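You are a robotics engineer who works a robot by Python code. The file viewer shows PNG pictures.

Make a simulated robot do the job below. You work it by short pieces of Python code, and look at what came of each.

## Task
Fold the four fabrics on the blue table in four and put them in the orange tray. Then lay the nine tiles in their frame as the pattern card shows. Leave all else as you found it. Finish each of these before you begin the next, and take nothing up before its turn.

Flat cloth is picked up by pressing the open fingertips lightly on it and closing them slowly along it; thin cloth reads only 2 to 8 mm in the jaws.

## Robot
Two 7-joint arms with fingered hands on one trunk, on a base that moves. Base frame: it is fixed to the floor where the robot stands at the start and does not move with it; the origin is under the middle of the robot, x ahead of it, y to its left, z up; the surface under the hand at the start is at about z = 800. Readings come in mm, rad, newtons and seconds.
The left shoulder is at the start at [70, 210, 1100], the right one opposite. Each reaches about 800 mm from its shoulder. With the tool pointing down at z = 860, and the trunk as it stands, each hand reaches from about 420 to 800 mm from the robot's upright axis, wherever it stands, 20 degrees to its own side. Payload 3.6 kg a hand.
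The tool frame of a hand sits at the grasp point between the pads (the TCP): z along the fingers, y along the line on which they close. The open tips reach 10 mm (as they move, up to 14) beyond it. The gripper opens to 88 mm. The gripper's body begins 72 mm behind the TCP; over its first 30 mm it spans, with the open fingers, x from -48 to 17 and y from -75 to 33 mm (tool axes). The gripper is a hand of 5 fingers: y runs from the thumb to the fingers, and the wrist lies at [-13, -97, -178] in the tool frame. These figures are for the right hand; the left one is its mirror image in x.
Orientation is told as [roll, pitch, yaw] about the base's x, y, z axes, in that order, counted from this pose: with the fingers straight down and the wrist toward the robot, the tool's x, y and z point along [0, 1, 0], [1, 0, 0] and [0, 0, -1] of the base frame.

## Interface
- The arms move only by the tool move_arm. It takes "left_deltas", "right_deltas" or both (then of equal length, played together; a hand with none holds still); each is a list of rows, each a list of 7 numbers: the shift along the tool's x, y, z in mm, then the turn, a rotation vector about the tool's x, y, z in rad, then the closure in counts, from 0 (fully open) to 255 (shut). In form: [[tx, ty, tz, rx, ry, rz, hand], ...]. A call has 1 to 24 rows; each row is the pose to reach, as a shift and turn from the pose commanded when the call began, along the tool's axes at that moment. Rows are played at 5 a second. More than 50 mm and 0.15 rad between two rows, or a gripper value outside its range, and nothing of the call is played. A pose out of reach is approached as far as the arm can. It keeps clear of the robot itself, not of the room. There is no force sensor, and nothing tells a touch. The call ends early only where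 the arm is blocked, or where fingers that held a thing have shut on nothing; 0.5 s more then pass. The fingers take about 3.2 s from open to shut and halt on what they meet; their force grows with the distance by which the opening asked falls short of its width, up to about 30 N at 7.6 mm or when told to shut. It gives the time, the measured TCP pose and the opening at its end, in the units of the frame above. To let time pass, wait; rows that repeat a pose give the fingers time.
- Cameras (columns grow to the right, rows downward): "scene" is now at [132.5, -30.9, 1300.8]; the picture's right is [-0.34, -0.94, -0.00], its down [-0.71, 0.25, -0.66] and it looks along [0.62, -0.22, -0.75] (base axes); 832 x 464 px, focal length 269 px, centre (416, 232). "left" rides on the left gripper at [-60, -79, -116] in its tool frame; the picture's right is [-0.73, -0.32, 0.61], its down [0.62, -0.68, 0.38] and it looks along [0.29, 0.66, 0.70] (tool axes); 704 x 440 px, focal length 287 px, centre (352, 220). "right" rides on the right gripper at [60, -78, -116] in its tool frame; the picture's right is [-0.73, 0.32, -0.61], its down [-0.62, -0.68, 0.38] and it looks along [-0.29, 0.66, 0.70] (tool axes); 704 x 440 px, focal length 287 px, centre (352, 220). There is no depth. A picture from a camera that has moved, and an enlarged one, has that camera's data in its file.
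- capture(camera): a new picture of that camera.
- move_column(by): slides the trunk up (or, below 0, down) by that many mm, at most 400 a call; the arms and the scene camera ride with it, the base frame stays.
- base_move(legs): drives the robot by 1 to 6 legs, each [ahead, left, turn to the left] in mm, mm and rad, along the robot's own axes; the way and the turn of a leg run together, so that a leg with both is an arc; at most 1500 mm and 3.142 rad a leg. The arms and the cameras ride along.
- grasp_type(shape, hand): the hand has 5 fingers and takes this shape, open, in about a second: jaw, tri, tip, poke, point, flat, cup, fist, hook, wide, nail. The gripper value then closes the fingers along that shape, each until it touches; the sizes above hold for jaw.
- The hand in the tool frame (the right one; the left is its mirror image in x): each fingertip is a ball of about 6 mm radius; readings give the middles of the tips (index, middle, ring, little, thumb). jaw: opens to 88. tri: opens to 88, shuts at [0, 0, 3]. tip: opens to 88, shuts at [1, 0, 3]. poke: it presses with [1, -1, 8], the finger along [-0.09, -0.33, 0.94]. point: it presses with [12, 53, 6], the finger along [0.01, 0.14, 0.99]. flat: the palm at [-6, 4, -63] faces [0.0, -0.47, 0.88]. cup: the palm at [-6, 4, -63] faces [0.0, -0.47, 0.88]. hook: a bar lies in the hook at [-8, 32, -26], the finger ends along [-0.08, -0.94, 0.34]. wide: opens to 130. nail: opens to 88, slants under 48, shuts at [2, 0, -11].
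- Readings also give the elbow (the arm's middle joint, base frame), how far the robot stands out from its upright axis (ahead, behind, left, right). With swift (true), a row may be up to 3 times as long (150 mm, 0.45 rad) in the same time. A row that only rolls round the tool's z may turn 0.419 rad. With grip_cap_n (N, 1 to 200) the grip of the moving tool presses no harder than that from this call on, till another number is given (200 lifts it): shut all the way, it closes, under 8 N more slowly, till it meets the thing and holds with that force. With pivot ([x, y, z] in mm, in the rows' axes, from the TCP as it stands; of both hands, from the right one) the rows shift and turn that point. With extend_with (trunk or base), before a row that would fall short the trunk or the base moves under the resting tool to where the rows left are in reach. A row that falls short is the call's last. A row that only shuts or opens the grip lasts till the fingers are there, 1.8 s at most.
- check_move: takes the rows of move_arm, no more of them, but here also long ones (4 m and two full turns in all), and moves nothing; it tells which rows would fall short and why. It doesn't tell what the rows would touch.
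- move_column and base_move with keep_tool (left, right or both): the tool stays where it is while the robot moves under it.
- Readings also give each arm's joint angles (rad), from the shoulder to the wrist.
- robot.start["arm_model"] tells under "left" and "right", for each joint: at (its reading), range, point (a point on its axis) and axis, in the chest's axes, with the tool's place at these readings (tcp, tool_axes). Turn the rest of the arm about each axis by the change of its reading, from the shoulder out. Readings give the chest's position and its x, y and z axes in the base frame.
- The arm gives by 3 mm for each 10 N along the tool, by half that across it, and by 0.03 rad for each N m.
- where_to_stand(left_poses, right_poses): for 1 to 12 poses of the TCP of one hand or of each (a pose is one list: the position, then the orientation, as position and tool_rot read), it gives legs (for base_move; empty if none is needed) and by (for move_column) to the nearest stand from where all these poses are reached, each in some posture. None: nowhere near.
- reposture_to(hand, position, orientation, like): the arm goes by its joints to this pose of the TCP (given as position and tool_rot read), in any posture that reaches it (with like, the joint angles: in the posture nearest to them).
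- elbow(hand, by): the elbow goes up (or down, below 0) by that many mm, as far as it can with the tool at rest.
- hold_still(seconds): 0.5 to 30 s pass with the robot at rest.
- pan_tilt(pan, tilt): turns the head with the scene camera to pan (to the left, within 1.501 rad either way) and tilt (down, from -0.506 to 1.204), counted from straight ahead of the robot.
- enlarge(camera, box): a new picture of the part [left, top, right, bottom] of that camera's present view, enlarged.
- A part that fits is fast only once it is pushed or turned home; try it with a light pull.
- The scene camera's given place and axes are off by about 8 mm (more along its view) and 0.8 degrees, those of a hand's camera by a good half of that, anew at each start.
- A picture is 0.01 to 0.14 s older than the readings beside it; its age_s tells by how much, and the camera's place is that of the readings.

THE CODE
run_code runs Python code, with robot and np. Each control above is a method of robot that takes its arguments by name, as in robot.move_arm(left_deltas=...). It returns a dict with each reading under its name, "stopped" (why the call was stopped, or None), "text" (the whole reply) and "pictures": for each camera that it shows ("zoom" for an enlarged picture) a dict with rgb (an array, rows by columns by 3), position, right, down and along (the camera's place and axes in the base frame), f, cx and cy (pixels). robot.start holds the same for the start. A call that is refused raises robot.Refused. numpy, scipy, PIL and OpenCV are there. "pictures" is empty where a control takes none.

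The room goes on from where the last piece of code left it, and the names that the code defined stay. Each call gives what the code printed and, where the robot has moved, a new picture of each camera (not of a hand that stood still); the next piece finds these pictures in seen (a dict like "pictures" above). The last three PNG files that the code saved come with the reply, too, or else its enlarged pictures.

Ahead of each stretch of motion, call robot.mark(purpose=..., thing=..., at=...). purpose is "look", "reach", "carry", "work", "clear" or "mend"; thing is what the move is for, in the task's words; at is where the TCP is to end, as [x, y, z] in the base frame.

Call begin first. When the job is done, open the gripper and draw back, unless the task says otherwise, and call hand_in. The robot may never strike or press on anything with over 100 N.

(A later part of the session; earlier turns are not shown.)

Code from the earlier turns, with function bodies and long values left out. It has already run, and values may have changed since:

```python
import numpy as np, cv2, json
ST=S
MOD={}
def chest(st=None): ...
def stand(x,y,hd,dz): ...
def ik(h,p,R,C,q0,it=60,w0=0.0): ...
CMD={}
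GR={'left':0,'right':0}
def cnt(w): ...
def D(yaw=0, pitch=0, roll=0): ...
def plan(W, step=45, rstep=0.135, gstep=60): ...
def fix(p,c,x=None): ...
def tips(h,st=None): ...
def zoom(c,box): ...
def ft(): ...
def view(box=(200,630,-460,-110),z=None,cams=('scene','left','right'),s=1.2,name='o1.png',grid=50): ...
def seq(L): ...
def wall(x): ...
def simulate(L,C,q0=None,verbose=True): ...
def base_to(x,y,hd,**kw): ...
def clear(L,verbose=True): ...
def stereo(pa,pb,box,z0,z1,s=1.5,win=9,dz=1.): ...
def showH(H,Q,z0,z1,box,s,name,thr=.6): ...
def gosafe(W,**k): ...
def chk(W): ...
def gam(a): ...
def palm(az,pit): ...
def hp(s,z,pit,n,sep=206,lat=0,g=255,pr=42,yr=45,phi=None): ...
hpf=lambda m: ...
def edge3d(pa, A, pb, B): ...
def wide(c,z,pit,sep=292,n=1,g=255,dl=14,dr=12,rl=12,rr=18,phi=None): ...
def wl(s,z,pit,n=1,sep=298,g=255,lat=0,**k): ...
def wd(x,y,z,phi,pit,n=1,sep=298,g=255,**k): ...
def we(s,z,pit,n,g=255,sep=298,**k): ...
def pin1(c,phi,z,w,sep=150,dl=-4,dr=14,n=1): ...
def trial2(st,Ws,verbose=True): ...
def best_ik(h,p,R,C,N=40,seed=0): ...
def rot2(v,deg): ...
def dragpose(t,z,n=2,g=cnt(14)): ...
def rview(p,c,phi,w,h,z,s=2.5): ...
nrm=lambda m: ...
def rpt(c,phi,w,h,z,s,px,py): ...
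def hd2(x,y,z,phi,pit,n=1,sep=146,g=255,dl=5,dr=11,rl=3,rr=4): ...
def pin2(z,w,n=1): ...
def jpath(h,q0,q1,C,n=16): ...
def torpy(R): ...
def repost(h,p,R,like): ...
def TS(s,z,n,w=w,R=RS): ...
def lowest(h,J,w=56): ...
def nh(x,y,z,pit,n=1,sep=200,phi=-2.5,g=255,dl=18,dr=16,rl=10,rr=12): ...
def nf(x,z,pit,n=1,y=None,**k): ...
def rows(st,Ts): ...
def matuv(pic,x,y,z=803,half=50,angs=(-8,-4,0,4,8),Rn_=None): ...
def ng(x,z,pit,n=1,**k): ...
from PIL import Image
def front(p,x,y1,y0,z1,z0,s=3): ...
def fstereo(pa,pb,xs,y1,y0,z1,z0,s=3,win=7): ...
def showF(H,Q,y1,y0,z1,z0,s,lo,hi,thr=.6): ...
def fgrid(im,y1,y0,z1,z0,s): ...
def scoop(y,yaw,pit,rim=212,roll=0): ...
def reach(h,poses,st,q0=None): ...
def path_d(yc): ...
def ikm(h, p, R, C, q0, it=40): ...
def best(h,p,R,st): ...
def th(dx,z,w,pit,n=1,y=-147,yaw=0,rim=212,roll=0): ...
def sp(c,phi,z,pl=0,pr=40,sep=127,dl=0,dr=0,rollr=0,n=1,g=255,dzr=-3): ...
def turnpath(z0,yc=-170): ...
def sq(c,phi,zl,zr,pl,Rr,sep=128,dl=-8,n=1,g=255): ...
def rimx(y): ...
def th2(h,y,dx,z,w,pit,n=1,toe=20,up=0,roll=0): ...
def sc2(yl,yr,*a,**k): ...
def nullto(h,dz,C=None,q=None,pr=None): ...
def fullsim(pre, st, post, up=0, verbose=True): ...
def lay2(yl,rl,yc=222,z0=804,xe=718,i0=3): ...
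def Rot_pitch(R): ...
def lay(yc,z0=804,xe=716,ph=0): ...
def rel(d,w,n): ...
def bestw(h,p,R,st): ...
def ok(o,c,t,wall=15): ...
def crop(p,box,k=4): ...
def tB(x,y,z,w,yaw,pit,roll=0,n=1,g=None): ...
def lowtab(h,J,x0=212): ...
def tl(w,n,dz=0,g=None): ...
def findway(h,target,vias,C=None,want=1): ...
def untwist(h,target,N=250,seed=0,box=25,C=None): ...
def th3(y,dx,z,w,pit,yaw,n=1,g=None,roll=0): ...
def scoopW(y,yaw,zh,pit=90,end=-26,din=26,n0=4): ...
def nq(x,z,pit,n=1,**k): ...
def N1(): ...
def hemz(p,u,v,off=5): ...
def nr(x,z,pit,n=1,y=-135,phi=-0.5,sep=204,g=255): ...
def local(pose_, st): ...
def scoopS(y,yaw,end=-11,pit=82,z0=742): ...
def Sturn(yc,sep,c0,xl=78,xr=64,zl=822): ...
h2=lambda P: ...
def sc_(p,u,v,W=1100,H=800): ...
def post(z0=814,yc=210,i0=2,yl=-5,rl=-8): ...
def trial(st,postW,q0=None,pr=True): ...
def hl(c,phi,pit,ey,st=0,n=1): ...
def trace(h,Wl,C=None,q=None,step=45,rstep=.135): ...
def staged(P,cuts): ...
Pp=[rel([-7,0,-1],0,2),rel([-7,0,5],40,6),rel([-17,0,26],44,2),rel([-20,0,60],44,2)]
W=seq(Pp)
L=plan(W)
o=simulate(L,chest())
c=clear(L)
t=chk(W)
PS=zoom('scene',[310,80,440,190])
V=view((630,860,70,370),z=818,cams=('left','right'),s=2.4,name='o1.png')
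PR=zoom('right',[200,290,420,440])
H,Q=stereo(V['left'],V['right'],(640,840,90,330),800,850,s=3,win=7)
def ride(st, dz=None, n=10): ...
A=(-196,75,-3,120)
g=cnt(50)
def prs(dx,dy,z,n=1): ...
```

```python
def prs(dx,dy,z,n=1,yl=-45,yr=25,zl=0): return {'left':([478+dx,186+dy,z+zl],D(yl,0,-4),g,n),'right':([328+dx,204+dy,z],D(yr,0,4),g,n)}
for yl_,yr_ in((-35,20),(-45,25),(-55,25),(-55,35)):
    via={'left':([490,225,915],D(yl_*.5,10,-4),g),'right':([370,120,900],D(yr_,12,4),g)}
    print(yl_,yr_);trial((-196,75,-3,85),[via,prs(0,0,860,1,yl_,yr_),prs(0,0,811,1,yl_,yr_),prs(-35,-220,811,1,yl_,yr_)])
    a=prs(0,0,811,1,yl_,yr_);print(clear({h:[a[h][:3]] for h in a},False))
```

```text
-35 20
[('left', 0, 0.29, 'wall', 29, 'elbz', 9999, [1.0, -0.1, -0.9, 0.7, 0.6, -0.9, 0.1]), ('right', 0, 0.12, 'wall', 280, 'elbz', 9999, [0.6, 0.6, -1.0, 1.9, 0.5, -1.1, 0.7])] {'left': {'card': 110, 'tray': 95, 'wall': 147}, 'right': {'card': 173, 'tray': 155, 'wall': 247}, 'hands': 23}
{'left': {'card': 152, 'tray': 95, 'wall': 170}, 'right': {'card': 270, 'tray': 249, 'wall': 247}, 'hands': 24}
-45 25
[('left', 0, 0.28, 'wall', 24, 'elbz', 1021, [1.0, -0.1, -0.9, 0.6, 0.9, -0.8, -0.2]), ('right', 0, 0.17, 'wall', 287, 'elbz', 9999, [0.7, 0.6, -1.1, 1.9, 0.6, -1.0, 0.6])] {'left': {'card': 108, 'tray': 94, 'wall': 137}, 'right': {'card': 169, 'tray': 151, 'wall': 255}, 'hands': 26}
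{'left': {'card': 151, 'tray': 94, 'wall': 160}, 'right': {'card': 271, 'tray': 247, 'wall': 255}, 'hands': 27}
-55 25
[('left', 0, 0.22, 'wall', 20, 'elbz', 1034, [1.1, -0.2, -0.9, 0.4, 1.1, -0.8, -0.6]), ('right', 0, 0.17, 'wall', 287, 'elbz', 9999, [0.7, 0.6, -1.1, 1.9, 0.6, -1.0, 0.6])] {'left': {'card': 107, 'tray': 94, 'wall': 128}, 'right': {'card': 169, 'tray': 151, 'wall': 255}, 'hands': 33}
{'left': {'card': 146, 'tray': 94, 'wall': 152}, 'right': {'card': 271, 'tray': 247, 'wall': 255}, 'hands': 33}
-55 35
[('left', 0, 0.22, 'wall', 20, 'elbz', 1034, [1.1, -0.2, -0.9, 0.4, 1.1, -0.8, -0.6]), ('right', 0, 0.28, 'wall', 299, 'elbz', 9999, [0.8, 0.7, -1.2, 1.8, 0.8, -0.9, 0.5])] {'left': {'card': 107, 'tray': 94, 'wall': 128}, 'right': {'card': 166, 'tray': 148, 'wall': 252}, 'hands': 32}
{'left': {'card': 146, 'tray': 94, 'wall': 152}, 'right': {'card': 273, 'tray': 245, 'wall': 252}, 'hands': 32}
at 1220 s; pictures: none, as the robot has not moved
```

```python
A=(-196,68,-3,80);ride(A)
def prs(dx,dy,z,n=1,yl=-38,yr=25,zl=0): return {'left':([478+dx,186+dy,z+zl],D(yl,0,-4),g,n),'right':([328+dx,204+dy,z],D(yr,0,4),g,n)}
robot.mark(purpose='reach',thing='green fabric',at=[478,186,850])
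base_to(*A[:3])
via={'left':([492,215,905],D(-20,10,-4),g),'right':([380,105,895],D(22,12,4),g)}
W=seq([via,prs(0,0,850)]);L=plan(W);o=simulate(L,chest());c=clear(L);t=chk(W);print(t)
if ok(o,c,t): gosafe(W)
V=view((200,660,80,460),z=801,s=1.3,name='o1.png');ft()
```

```text
ride {'left': {'card': 157, 'tray': 20, 'wall': 111}, 'right': {'card': 36, 'tray': 23, 'wall': 288}, 'hands': 19} elbow-wall 29 [[500.0, 179.0, 898.0], [476.0, 67.0, 900.0]]
base [-192.2, 70.1, -0.051] stands [730.0, 270.0, 400.0, 300.0] None
left err 0.0 margin 0.36 wall 36 q [ 0.93  0.38 -0.74  1.02  1.03 -1.05 -0.29] elbow end [ 140.  361. 1022.]
right err 0.0 margin 0.19 wall 287 q [ 0.87 -0.05 -1.16  1.37  0.4  -1.23  0.74] elbow end [ 108. -113.  991.]
{'left': {'card': 163, 'tray': 97, 'wall': 152}, 'right': {'card': 170, 'tray': 154, 'wall': 255}, 'hands': 22}
every row is in reach
["left joints allow a turn about the tool's z of: [0.524, -1.92]", "right joints allow a turn about the tool's z of: [0.349, -1.571]"]
 left p=[478.4 186.3 849.8] err=[ 0.4  0.3 -0.2] rerr=[ 0.25 -0.12  0.26] w=50.2 elb=[138.0, 359.0, 1022.0] q=[ 0.93  0.38 -0.72  1.02  1.02 -1.06 -0.3 ]
 right p=[327.8 204.7 850.3] err=[-0.2  0.7  0.3] rerr=[ 0.11 -0.22  0.03] w=51.4 elb=[110.0, -115.0, 996.0] q=[ 0.89 -0.04 -1.19  1.37  0.42 -1.23  0.77]
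 t 1224.9 chest [-190.4, 71.5, 1180.6] stands [730.0, 270.0, 380.0, 270.0] stopped: None
left [[-4.7, 30.5, 3.5], [9.1, 31.8, 3.9], [24.1, 31.6, -0.4], [36.2, 32.3, -10.0], [0.6, -31.4, 3.1]] z [846.5 845.1 848.3 857.  846.8]
right [[5.6, 30.4, 4.0], [-9.2, 30.8, 1.8], [-23.0, 31.4, 0.4], [-36.0, 32.7, -10.5], [0.0, -31.7, 2.9]] z [846.6 847.8 848.3 858.3 847.5]
at 1225 s; pictures: scene, right, left, o1.png
```

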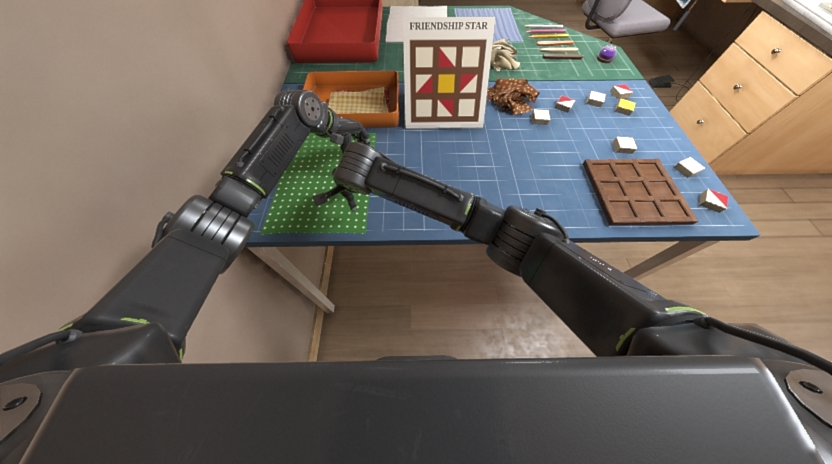

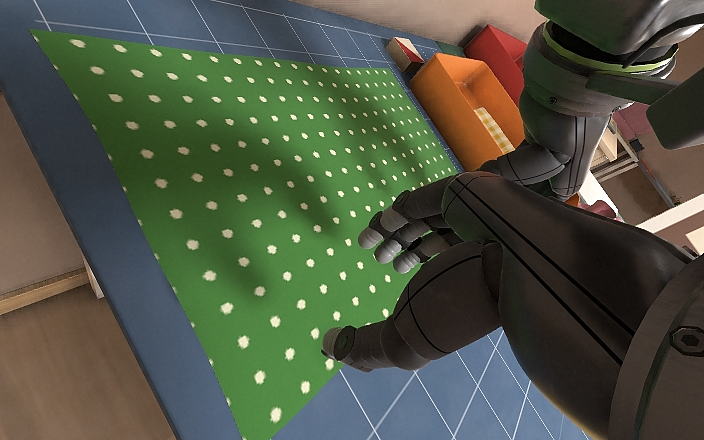

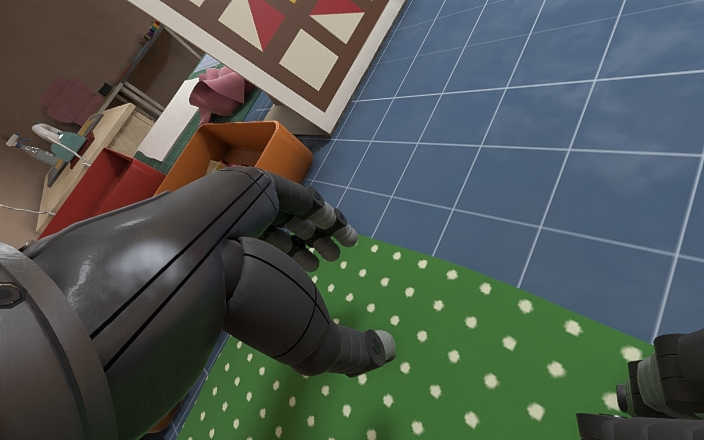

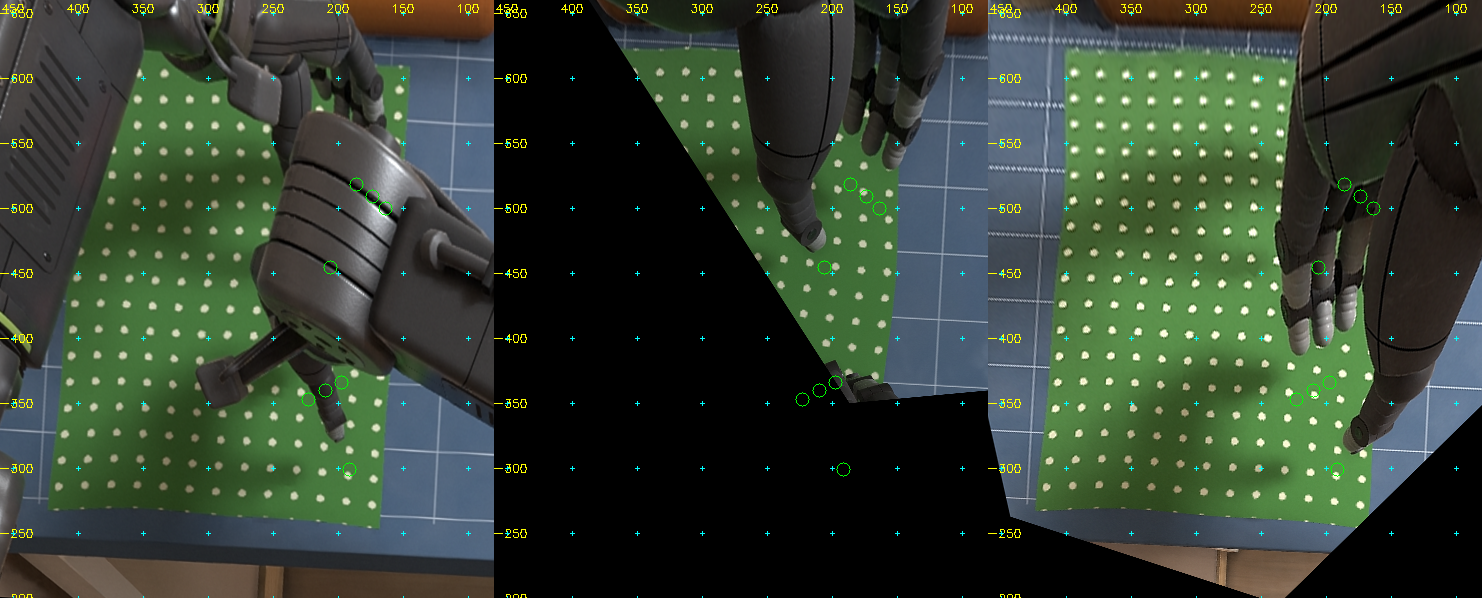

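```python
def prs(dx,dy,z,n=1,yl=-38,yr=25): return {'left':([482+dx,187+dy,z],D(yl,0,-4),g,n),'right':([328+dx,196+dy,z-.5],D(yr,0,4),g,n)}
robot.mark(purpose='work',thing='green fabric: slide it away from the wall',at=[447,-28,808])
r=gosafe(seq([prs(0,0,818),prs(0,0,808,3),prs(-6,-14,808,2),prs(-28,-70,808,4)]));ft()
V=view((200,660,30,460),z=801,s=1.2,cams=('scene','left','right'),name='o1.png')
```

```text
["left joints allow a turn about the tool's z of: [0.524, -1.222]", "right joints allow a turn about the tool's z of: [0.349, -1.92]"]
 left p=[454.8 117.6 810.4] err=[0.8 0.6 2.4] rerr=[-0.16  0.22  0.11] w=50.8 elb=[129.0, 327.0, 997.0] q=[ 0.85  0.27 -0.78  1.05  0.87 -0.98 -0.16]
 right p=[300.  127.3 810.4] err=[0.  1.3 2.9] rerr=[-0.51 -0.1  -0.13] w=49.5 elb=[87.0, -198.0, 975.0] q=[ 0.8   0.23 -1.25  1.63  0.41 -1.16  0.83]
 t 1227.4 chest [-192.3, 71.2, 1180.1] stands [710.0, 270.0, 350.0, 320.0] stopped: None
left [[-4.7, 30.5, 3.5], [9.4, 30.6, 2.9], [24.1, 31.6, -0.4], [36.2, 32.3, -10.0], [-0.1, -32.2, 3.6]] z [807.3 807.  809.3 818.1 806.7]
right [[5.6, 30.4, 4.0], [-8.8, 30.9, 2.4], [-23.0, 31.4, 0.4], [-36.0, 32.7, -10.5], [0.1, -31.1, 2.2]] z [807.1 807.7 808.7 818.7 807.9]
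at 1227 s; pictures: scene, right, left, o1.png
```

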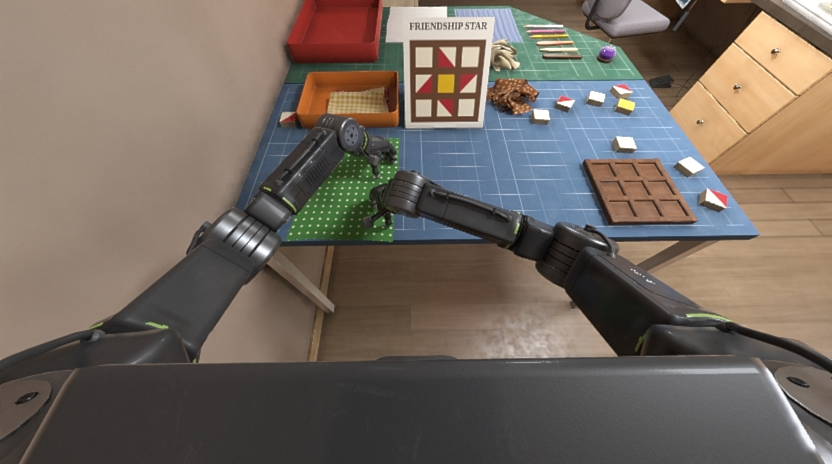

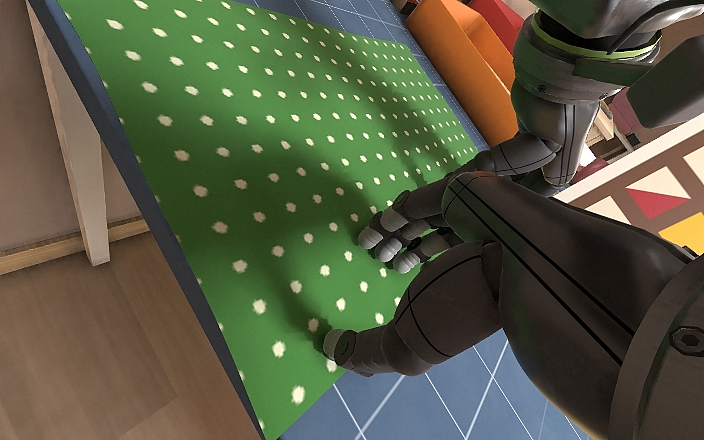

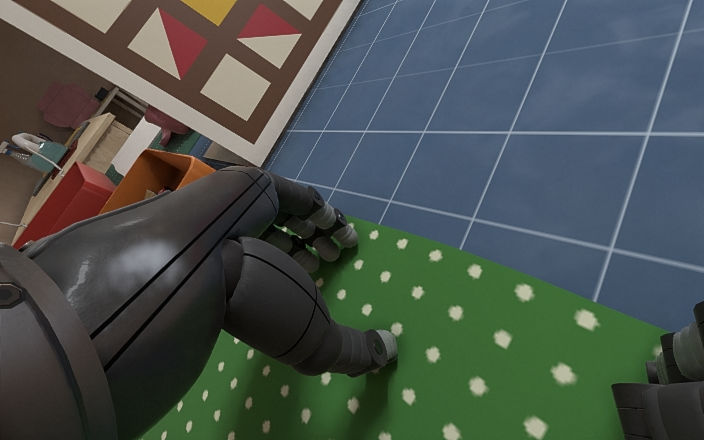

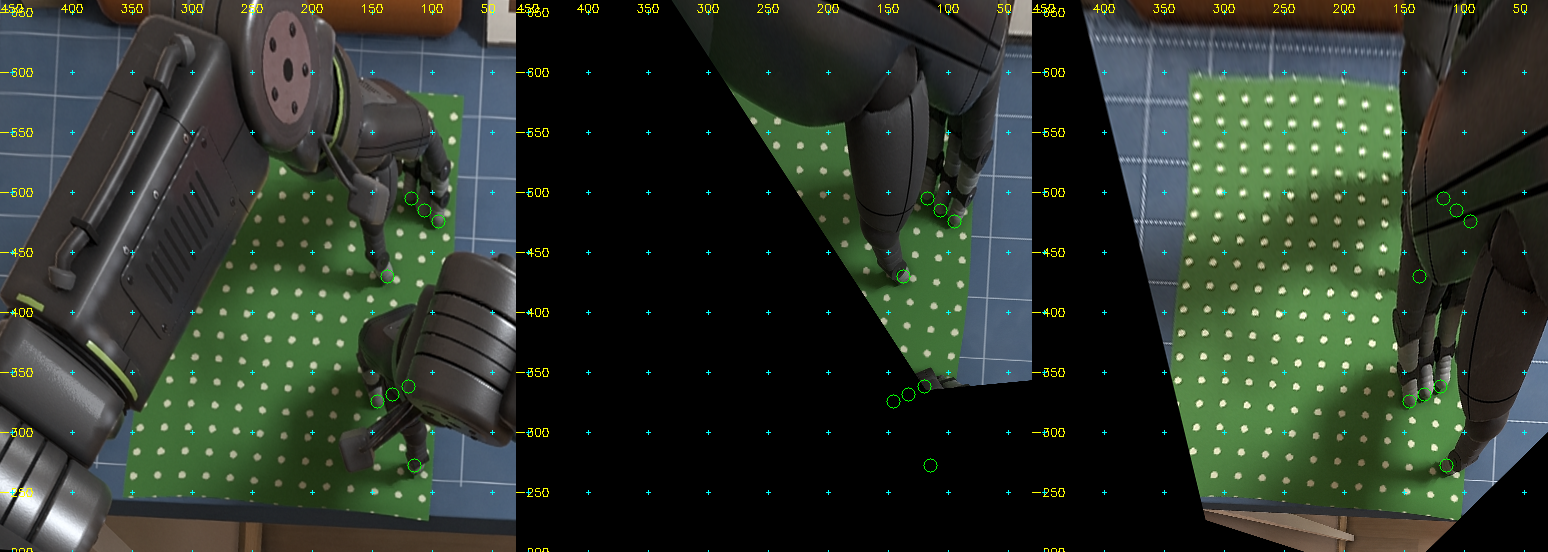

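```python
W=seq([prs(-38,-228,809,6)]);L=plan(W);o=simulate(L,chest());c=clear(L);t=chk(W);print(t)
robot.mark(purpose='work',thing='green fabric: slide it away from the wall',at=[402,-246,809])
if ok(o,c,t) and gosafe(W):
    bx,by,h_=ST['robot x, y, heading'];base_to(bx-41,by-205,np.degrees(h_));ft()
V=view((140,600,-320,60),z=801,s=1.2,cams=('scene','left','right'),name='o1.png')
```

```text
left err 0.0 margin 0.26 wall 122 q [ 0.99 -0.14 -0.87  0.65  0.71 -0.86 -0.01] elbow end [ 144.  202. 1029.]
right err 0.0 margin 0.27 wall 392 q [ 0.74  0.7  -1.18  1.87  0.61 -1.    0.68] elbow end [  34. -327. 1003.]
{'left': {'card': 116, 'tray': 116, 'wall': 263}, 'right': {'card': 270, 'tray': 273, 'wall': 360}, 'hands': 28}
every row is in reach
["left joints allow a turn about the tool's z of: [0.175, -0.873]", "right joints allow a turn about the tool's z of: [0.524, -2.094]"]
 left p=[444.7 -41.6 811.2] err=[ 0.7 -0.6  2.2] rerr=[-0.4   0.28  0.01] w=50.4 elb=[150.0, 212.0, 1034.0] q=[ 1.02 -0.09 -1.02  0.7   0.81 -0.83  0.07]
 right p=[290.  -31.7 810.7] err=[0.  0.3 2.2] rerr=[-0.51 -0.1  -0.13] w=49.1 elb=[34.0, -329.0, 1002.0] q=[ 0.74  0.7  -1.18  1.89  0.6  -1.    0.69]
 t 1229.3 chest [-192.4, 70.5, 1180.0] stands [710.0, 270.0, 270.0, 460.0] stopped: None
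base [-237.2, -133.0, -0.054] stands [710.0, 270.0, 270.0, 460.0] None
left [[-4.7, 30.5, 3.5], [9.2, 31.1, 2.3], [24.1, 31.6, -0.4], [36.2, 32.3, -10.0], [-0.1, -32.2, 3.6]] z [807.8 808.1 809.9 818.7 807. ]
right [[5.6, 30.4, 4.0], [-8.8, 30.7, 2.1], [-23.0, 31.4, 0.4], [-36.0, 32.7, -10.5], [0.1, -31.1, 2.2]] z [807.7 808.6 809.4 819.4 808.5]
at 1232 s; pictures: scene, right, left, o1.png
```

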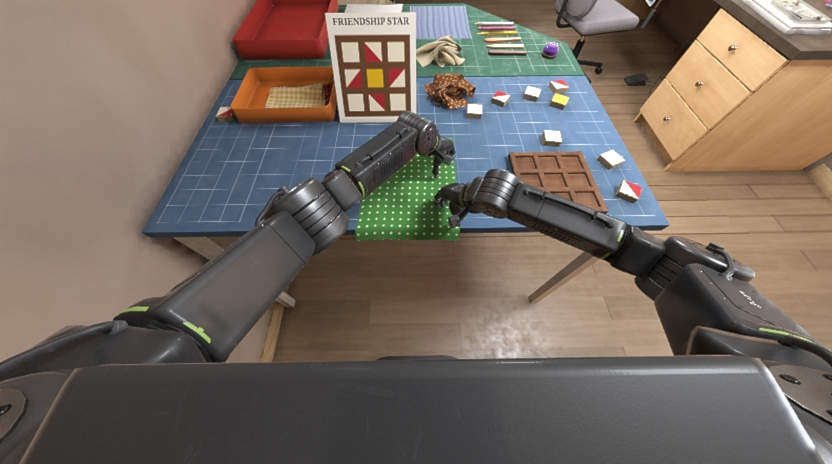

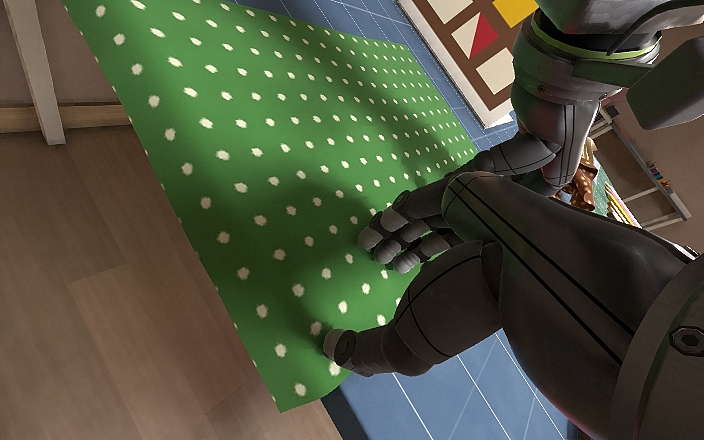

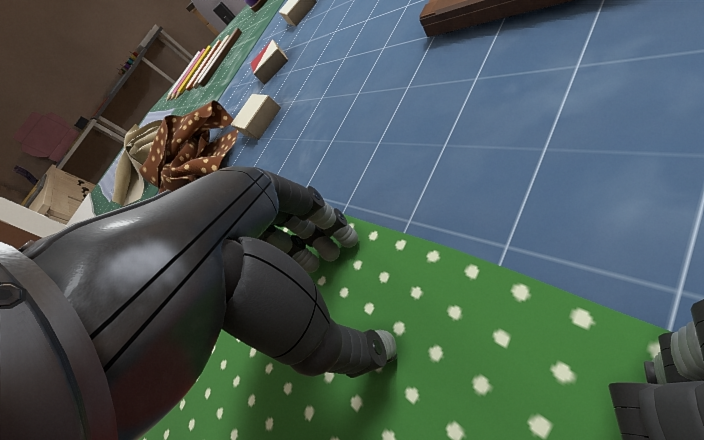

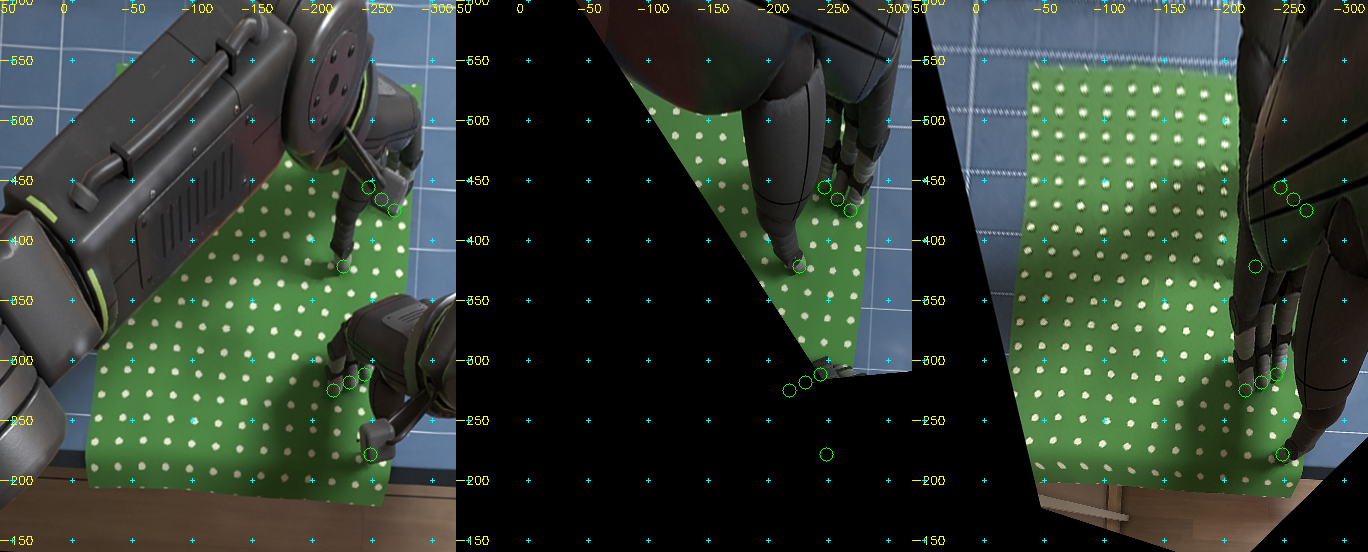

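```python
def chain(items,verbose=True):
    # items: list of 2-hand pose dicts, or ('stand',(x,y,hd,dz)); returns traces
    old=dict(CMD);C=chest();q={h:np.array(ST[h+'_joint angles']) for h in CMD};T={h:[] for h in CMD};cl=[]
    try:
        for it in items:
            if isinstance(it,tuple):
                st=it[1];C2=stand(st[0],st[1],np.radians(st[2]),st[3])
                for h in CMD: CMD[h]=(C2[1]@(C[1].T@(CMD[h][0]-C[0]))+C2[0],C2[1]@C[1].T@CMD[h][1])
                C=C2;continue
            L=plan(seq([it]));cl.append(clear(L,False).get('hands',99))
            for h in L:
                for p,R,g_ in L[h]:
                    q[h],e,pts=ik(h,p,R,C,q[h],it=25);m=MOD[h]['rng'];T[h].append(np.r_[q[h],pts[3],e,np.minimum(q[h]-m[:,0],m[:,1]-q[h]).min()])
                CMD[h]=L[h][-1][:2]
                T[h][-1]=T[h][-1].copy()
            if verbose>1: print({h:(q[h][4:6].round(2).tolist(),T[h][-1][7:10].round().tolist()) for h in L})
    finally: CMD.update(old)
    T={h:np.array(T[h]) for h in T if len(T[h])}
    if verbose:
        for h in T: print(h,'err %.0f mg %.2f min|q6| %.2f q5 range %.1f %.1f'%(T[h][:,10].max(),T[h][:,11].min(),np.abs(T[h][:,5]).min(),T[h][:,4].min(),T[h][:,4].max()),'crossings',int((np.diff(np.sign(T[h][:,5]))!=0).sum()),'end',T[h][-1,:7].round(1),'wall',round((wall(T[h][:,7])-T[h][:,8]-65).min()),'hands',min(cl))
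    return T
SEP,YC=202,-136;yl,yr=YC+101,YC-101
def cand(toe,pit):
    g=cnt(56)
    up={'left':([400,-225,850],D(-38,4,-4),g),'right':([235,-240,845],D(25,4,4),g)}
    v1={'left':([290,-90,870],D(-toe-5,25,-4),g),'right':([185,-240,840],D(toe,30,4),g)}
    v2={'left':([185,-40,845],D(-toe-5,50,0),g),'right':([160,-238,820],D(toe,55,0),g)}
    s=lambda dx,z,w,p,n=1:sc2(yl,yr,dx,z,w,p,n,toe=toe)
    S=[s(-55,765,64,pit),s(-30,752,66,pit),s(-2,754,66,pit),s(-8,768,56,pit),s(-12,785,40,pit-2),s(-13,800,0,pit-6)]
    lift=[nh(215,YC,850,pit-14,sep=202,dl=toe,dr=toe,rl=3,rr=3),nh(215,YC,920,52,sep=202,dl=toe,dr=toe,rl=6,rr=6),nh(210,YC,1010,44,sep=202,dl=24,dr=22)]
    return [up,v1,v2]+S+lift+[('stand',(-270,YC,-3,235)),nh(215,YC,1165,46,sep=202)]+N1()
for toe in (20,30,40):
    for pit in (80,70):
        print(toe,pit);chain(cand(toe,pit))
```

```text
20 80
left err 30 mg 0.03 min|q6| 0.13 q5 range -1.2 0.8 crossings 2 end [ 0.7  0.3 -0.8  1.   0.6 -0.3  0.2] wall 156 hands 40
right err 19 mg 0.03 min|q6| 0.25 q5 range -2.3 0.6 crossings 0 end [ 0.8  0.3 -1.   0.9  0.3 -0.2  0.7] wall 854 hands 40
20 70
left err 30 mg 0.03 min|q6| 0.13 q5 range -1.3 0.8 crossings 2 end [ 0.7  0.3 -0.8  1.   0.6 -0.3  0.2] wall 157 hands 40
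right err 19 mg 0.03 min|q6| 0.25 q5 range -2.2 0.6 crossings 0 end [ 0.8  0.3 -1.   0.9  0.3 -0.3  0.6] wall 854 hands 40
30 80
left err 30 mg 0.03 min|q6| 0.00 q5 range -0.6 0.8 crossings 2 end [ 0.6  0.2 -0.6  1.   0.7 -0.3 -0.1] wall 170 hands 40
right err 19 mg 0.03 min|q6| 0.00 q5 range -1.2 0.6 crossings 2 end [ 0.8  0.3 -1.1  0.9  0.3 -0.2  0.7] wall 749 hands 40
30 70
left err 30 mg 0.03 min|q6| 0.00 q5 range -0.6 0.8 crossings 2 end [ 0.6  0.3 -0.6  1.   0.7 -0.3 -0.1] wall 170 hands 40
right err 19 mg 0.03 min|q6| 0.00 q5 range -1.2 0.6 crossings 2 end [ 0.8  0.3 -1.1  0.9  0.3 -0.2  0.7] wall 761 hands 40
40 80
left err 30 mg 0.03 min|q6| 0.07 q5 range 0.0 0.8 crossings 2 end [ 0.6  0.  -0.1  1.   0.6 -0.5 -0.6] wall 147 hands 40
right err 19 mg 0.03 min|q6| 0.06 q5 range -0.7 0.6 crossings 2 end [ 0.7  0.2 -0.9  0.9  0.4 -0.3  0.4] wall 845 hands 40
40 70
left err 30 mg 0.03 min|q6| 0.05 q5 range 0.0 0.8 crossings 2 end [ 0.6  0.1 -0.2  1.   0.7 -0.5 -0.5] wall 147 hands 40
right err 19 mg 0.03 min|q6| 0.06 q5 range -0.6 0.6 crossings 2 end [ 0.8  0.3 -0.9  0.9  0.4 -0.3  0.5] wall 848 hands 40
at 1232 s; pictures: none, as the robot has not moved
```

```python
T=chain(cand(28,76),2)
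for h in T: print(h,np.nonzero(T[h][:,10]>2)[0],len(T[h]),T[h][T[h][:,10].argmax()].round(2))
```

```text
{'left': ([0.77, -0.91], [111.0, 56.0, 1024.0]), 'right': ([0.57, -1.02], [-18.0, -550.0, 1013.0])}
{'left': ([0.36, -0.71], [-15.0, 247.0, 966.0]), 'right': ([-0.2, -0.56], [-124.0, -578.0, 985.0])}
{'left': ([-0.4, -0.02], [-221.0, 232.0, 924.0]), 'right': ([-1.13, 0.36], [-296.0, -386.0, 899.0])}
{'left': ([-0.41, 0.88], [-247.0, 110.0, 888.0]), 'right': ([-0.8, 0.99], [-266.0, -291.0, 891.0])}
{'left': ([-0.4, 0.89], [-220.0, 107.0, 881.0]), 'right': ([-0.79, 1.0], [-239.0, -293.0, 883.0])}
{'left': ([-0.4, 0.87], [-196.0, 106.0, 876.0]), 'right': ([-0.8, 0.97], [-215.0, -296.0, 879.0])}
{'left': ([-0.41, 0.85], [-206.0, 109.0, 878.0]), 'right': ([-0.81, 0.95], [-226.0, -296.0, 880.0])}
{'left': ([-0.42, 0.77], [-218.0, 116.0, 881.0]), 'right': ([-0.84, 0.88], [-239.0, -298.0, 882.0])}
{'left': ([-0.44, 0.68], [-227.0, 126.0, 885.0]), 'right': ([-0.89, 0.79], [-251.0, -305.0, 884.0])}
{'left': ([-0.71, 0.08], [-247.0, 125.0, 891.0]), 'right': ([-1.36, 0.18], [-273.0, -328.0, 888.0])}
{'left': ([-0.41, -0.54], [-167.0, 247.0, 925.0]), 'right': ([-0.56, -0.67], [-165.0, -519.0, 926.0])}
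{'left': ([0.17, -0.93], [-96.0, 247.0, 931.0]), 'right': ([-0.03, -1.01], [-87.0, -545.0, 963.0])}
{'left': ([0.07, -0.94], [-128.0, 222.0, 1072.0]), 'right': ([-0.14, -1.01], [-113.0, -526.0, 1102.0])}
{'left': ([-0.02, -0.7], [-218.0, 203.0, 1058.0]), 'right': ([-0.42, -0.92], [-176.0, -531.0, 1089.0])}
{'left': ([-0.05, -0.64], [-265.0, 201.0, 1067.0]), 'right': ([-0.49, -0.84], [-213.0, -531.0, 1088.0])}
{'left': ([-0.01, -0.57], [-255.0, 197.0, 1062.0]), 'right': ([-0.44, -0.74], [-212.0, -521.0, 1081.0])}
{'left': ([0.22, -0.68], [-150.0, 190.0, 1052.0]), 'right': ([-0.07, -0.7], [-125.0, -506.0, 1084.0])}
{'left': ([0.41, -0.65], [-55.0, 166.0, 1071.0]), 'right': ([0.21, -0.58], [-44.0, -479.0, 1108.0])}
{'left': ([0.64, -0.32], [22.0, 127.0, 1113.0]), 'right': ([0.29, -0.25], [17.0, -420.0, 1136.0])}
left err 30 mg 0.03 min|q6| 0.02 q5 range -0.7 0.8 crossings 2 end [ 0.7  0.3 -0.7  1.   0.6 -0.3 -0. ] wall 174 hands 40
right err 19 mg 0.03 min|q6| 0.03 q5 range -1.4 0.6 crossings 2 end [ 0.8  0.3 -1.   0.9  0.3 -0.2  0.7] wall 734 hands 40
left [25 26 28 29 30] 43 [  0.09   0.64  -0.37   2.48   0.17  -0.93   0.36 -96.27 246.59 930.97  29.78   0.03]
right [26 29] 43 [   0.34    0.75   -0.71    2.48   -0.03   -1.01    0.72  -86.87 -544.81  962.77   19.44    0.03]
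at 1232 s; pictures: none, as the robot has not moved
```

```python
Cn=cand(28,76)
W=seq(Cn[:4]);L=plan(W);o=simulate(L,chest());c=clear(L);t=chk(W);print(t,[lowtab(h,L[h][3:],175) for h in L])
robot.mark(purpose='reach',thing='green fabric, near corners',at=[165,-136,800])
if ok(o,c,t): gosafe(W)
PL=fix(robot.capture(camera='left')['pictures']['left'],'left');PR=fix(robot.capture(camera='right')['pictures']['right'],'right')
PS=zoom('scene',[340,195,480,273])
Image.fromarray(gam(PS['rgb'])).resize((1664,928),Image.LANCZOS).save('a.png')
Image.fromarray(np.vstack([fgrid(gam(front(p,195,20,-300,830,740,4)),20,-300,830,740,4) for p in (PL,PR)])).save('c.png')
```

```text
left err 0.0 margin 0.39 wall 174 q [-0.41  0.11 -0.09  1.6  -0.41  0.88  0.48] elbow end [-247.  110.  888.]
right err 0.0 margin 0.23 wall 734 q [-0.41 -0.17  0.1   1.6  -0.8   0.99  0.67] elbow end [-266. -291.  891.]
{'left': {'card': 167, 'tray': 319, 'wall': 365}, 'right': {'card': 332, 'tray': 461, 'wall': 704}, 'hands': 40}
every row is in reach [808, 817]
["left joints allow a turn about the tool's z of: [2.967, -0.873]", "right joints allow a turn about the tool's z of: [0.349, -2.793]"]
 left p=[170.  -37.2 801.8] err=[-0.05  1.04 -0.8 ] rerr=[ 0.03 -0.1   0.12] w=64.5 elb=[-244.0, 127.0, 890.0] q=[-0.4   0.17 -0.15  1.6  -0.29  0.86  0.4 ]
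 right p=[ 161.8 -233.2  801.7] err=[ 1.37  1.15 -0.9 ] rerr=[-0.09 -0.13  0.  ] w=66.0 elb=[-270.0, -329.0, 887.0] q=[-0.41 -0.04 -0.05  1.59 -0.57  0.9   0.52]
 t 1235.8 chest [-234.6, -132.3, 1179.9] stands [430.0, 270.0, 320.0, 270.0] stopped: None
at 1236 s; pictures: scene, right, left, a.png, c.png
```

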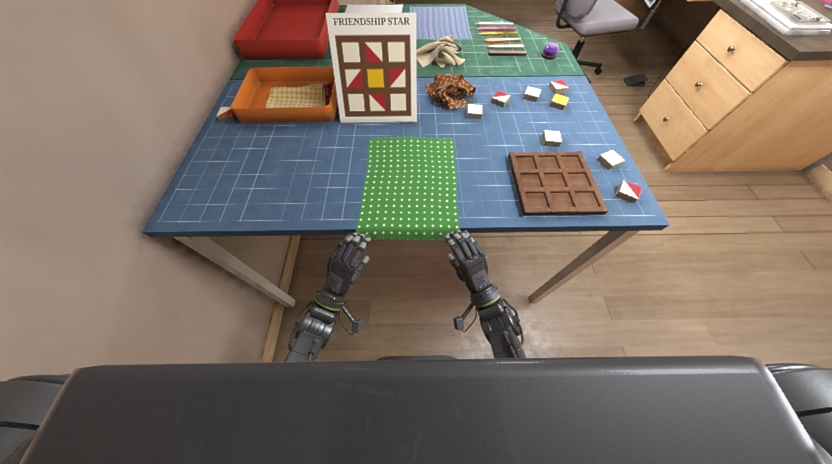

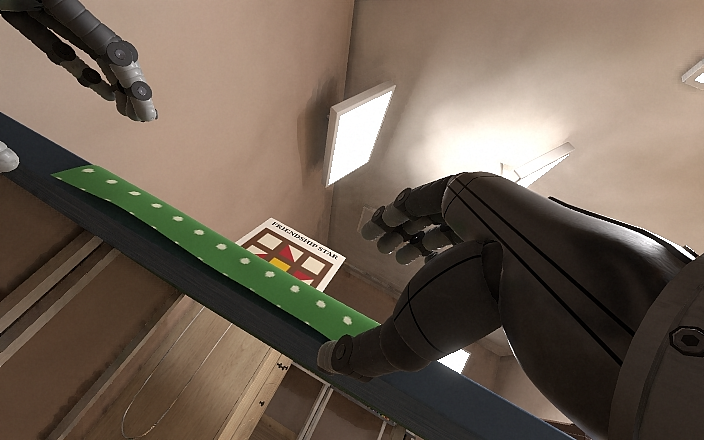

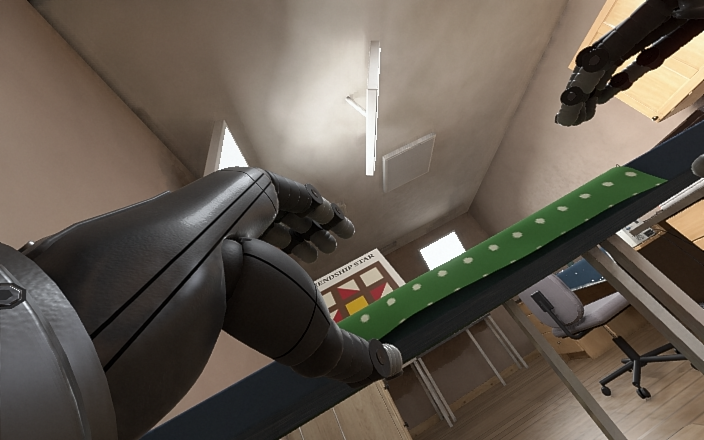

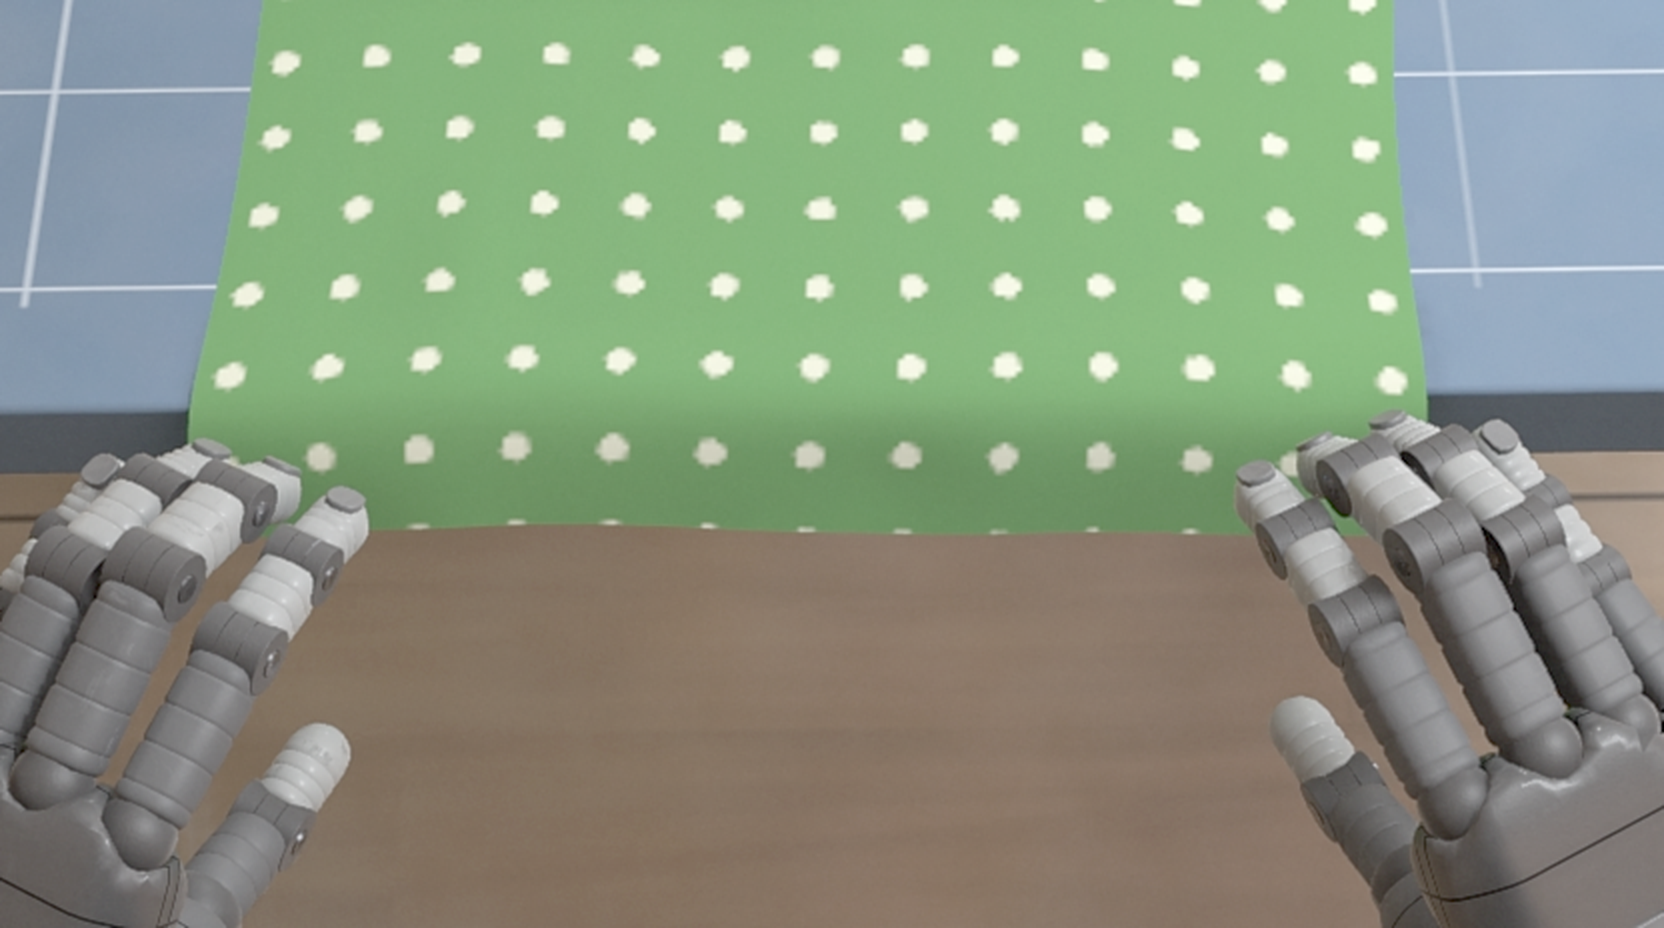

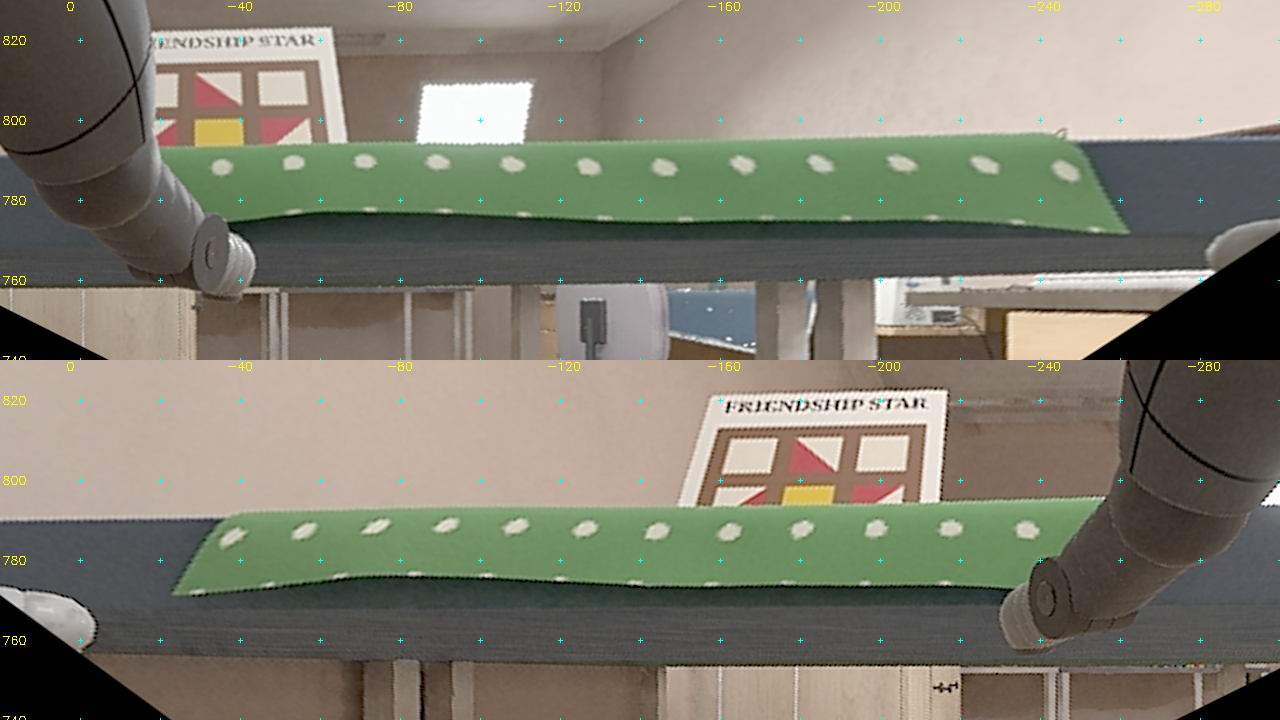

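```python
SEP,YC=202,-138;yl,yr=YC+101,YC-101;toe=26;pit=78
s=lambda dx,z,w,p,n=1:sc2(yl,yr,dx,z,w,p,n,toe=toe)
S=[s(-28,752,68,pit,2),s(4,752,68,pit,2),s(2,762,60,pit,2),s(-7,768,54,pit,2),s(-10,780,44,pit,2),s(-12,793,32,pit-2,2),s(-13,798,16,pit-4,3),s(-13,801,0,pit-6,4)]
W=seq(S);L=plan(W);o=simulate(L,chest());c=clear(L);t=chk(W);print(t)
robot.mark(purpose='reach',thing='green fabric, near corners',at=[203,-138,807])
if ok(o,c,t): gosafe(W)
PS=zoom('scene',[340,185,480,263]);Image.fromarray(gam(PS['rgb'])).resize((1248,696),Image.LANCZOS).save('a.png')
```

```text
left err 0.0 margin 0.50 wall 314 q [-0.34  0.18 -0.16  1.63 -0.31  0.69  0.43] elbow end [-226.  128.  884.]
right err 0.0 margin 0.33 wall 758 q [-0.35 -0.02 -0.06  1.62 -0.61  0.73  0.58] elbow end [-253. -333.  882.]
{'left': {'card': 364, 'tray': 388, 'wall': 372}, 'right': {'card': 374, 'tray': 499, 'wall': 710}, 'hands': 163}
every row is in reach
["left joints allow a turn about the tool's z of: [3.142, -0.873]", "right joints allow a turn about the tool's z of: [0.698, -1.745]", 'stopped in row 19 (left hand): the arm was blocked; the commanded pose is now the measured one']
STOP in call 0
 left p=[206.1 -36.1 806.7] err=[ 0.4   0.42 -0.93] rerr=[ 0.09 -0.04  0.07] w=0.0 elb=[-220.0, 145.0, 888.0] q=[-0.33  0.24 -0.23  1.63 -0.16  0.68  0.32]
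 right p=[ 197.2 -238.   806.5] err=[ 1.45  1.39 -1.13] rerr=[0.09 0.13 0.26] w=0.0 elb=[-246.0, -383.0, 883.0] q=[-0.32  0.15 -0.25  1.62 -0.22  0.65  0.3 ]
 t 1241.1 chest [-234.3, -132.5, 1180.2] stands [460.0, 270.0, 340.0, 310.0] stopped: stopped in row 19 (left hand): the arm was blocked; the commanded pose is now the measured one
-> stopped
at 1241 s; pictures: scene, right, left, a.png
```

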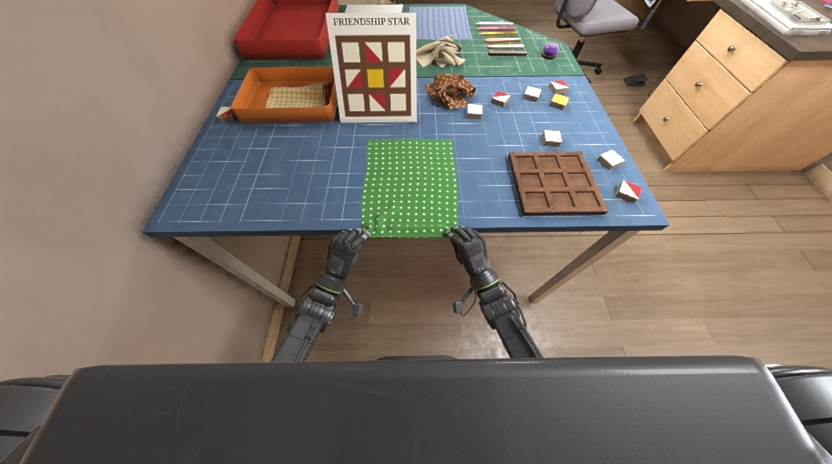

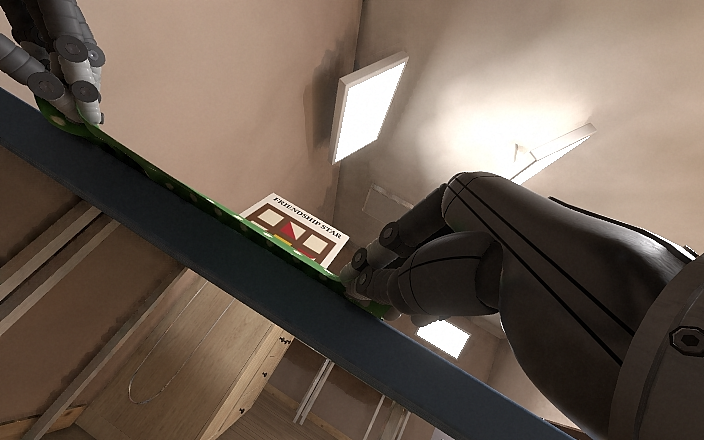

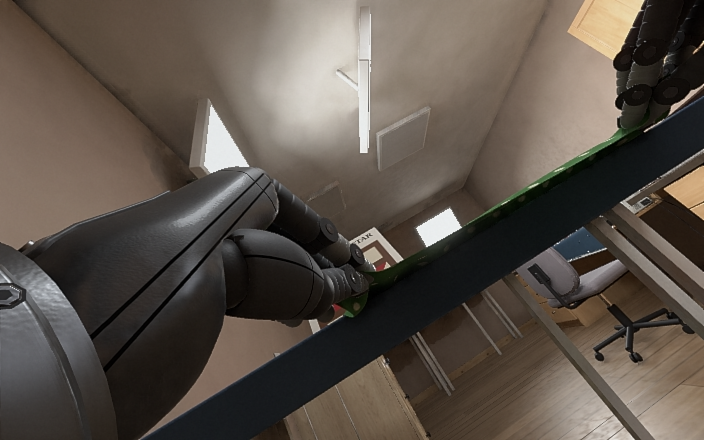

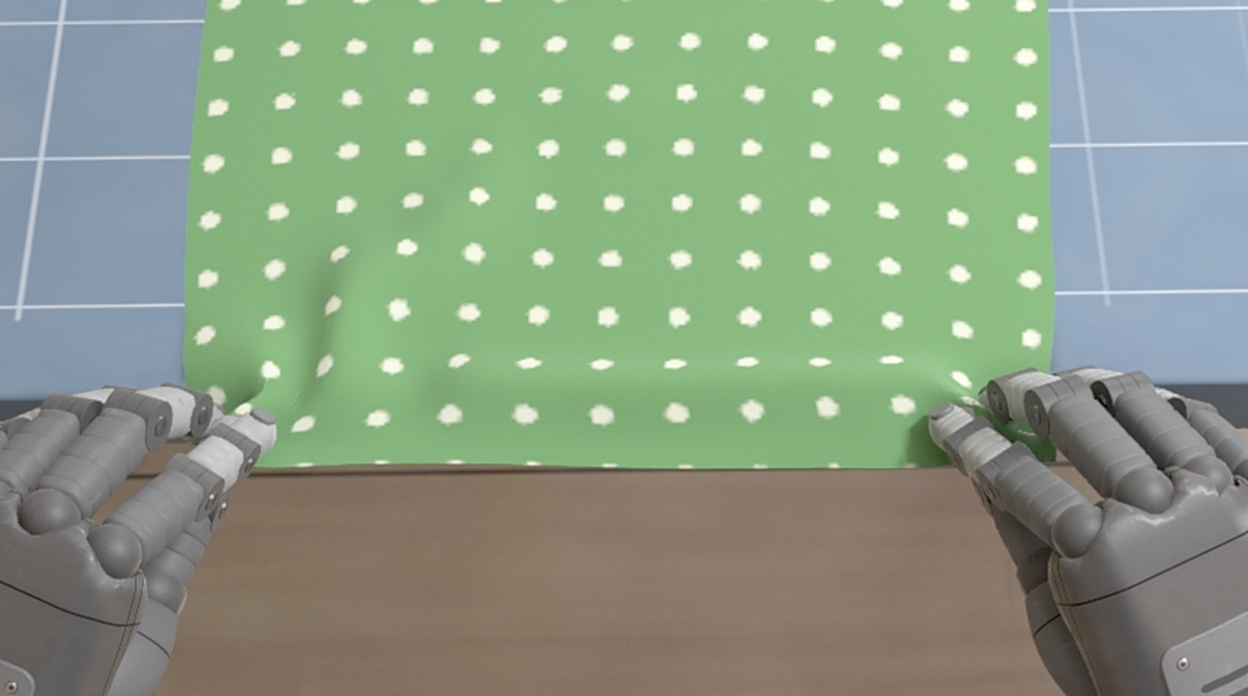

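```python
ft();print(tips('left').round(),tips('right').round(),GR)
a=zoom('left',[300,240,420,330])['rgb'];b=zoom('right',[20,60,140,150])['rgb'];c_=zoom('right',[300,240,420,330])['rgb'];d=zoom('left',[580,70,700,160])['rgb']
Image.fromarray(gam(np.vstack([np.hstack([a,b]),np.hstack([c_,d])]))).save('a.png')
```

```text
left [[-6.1, 4.9, 4.1], [9.7, -0.5, 3.0], [23.4, -2.1, -0.1], [36.1, 0.8, -9.8], [-0.2, 2.0, 1.5]] z [810.1 805.3 804.8 810.5 808.1]
right [[6.4, 1.5, 3.6], [-10.3, 0.2, 4.6], [-22.6, -1.5, 0.6], [-36.0, 0.4, -10.0], [0.0, 0.5, 2.4]] z [806.8 805.2 804.8 809.8 806.2]
[[208. -44. 810.]
 [213. -29. 805.]
 [217. -15. 805.]
 [216.  -0. 811.]
 [208. -37. 808.]] [[ 198. -231.  807.]
 [ 205. -246.  805.]
 [ 206. -259.  805.]
 [ 203. -275.  810.]
 [ 199. -237.  806.]] {'left': 255, 'right': 255}
at 1242 s; pictures: a.png
```

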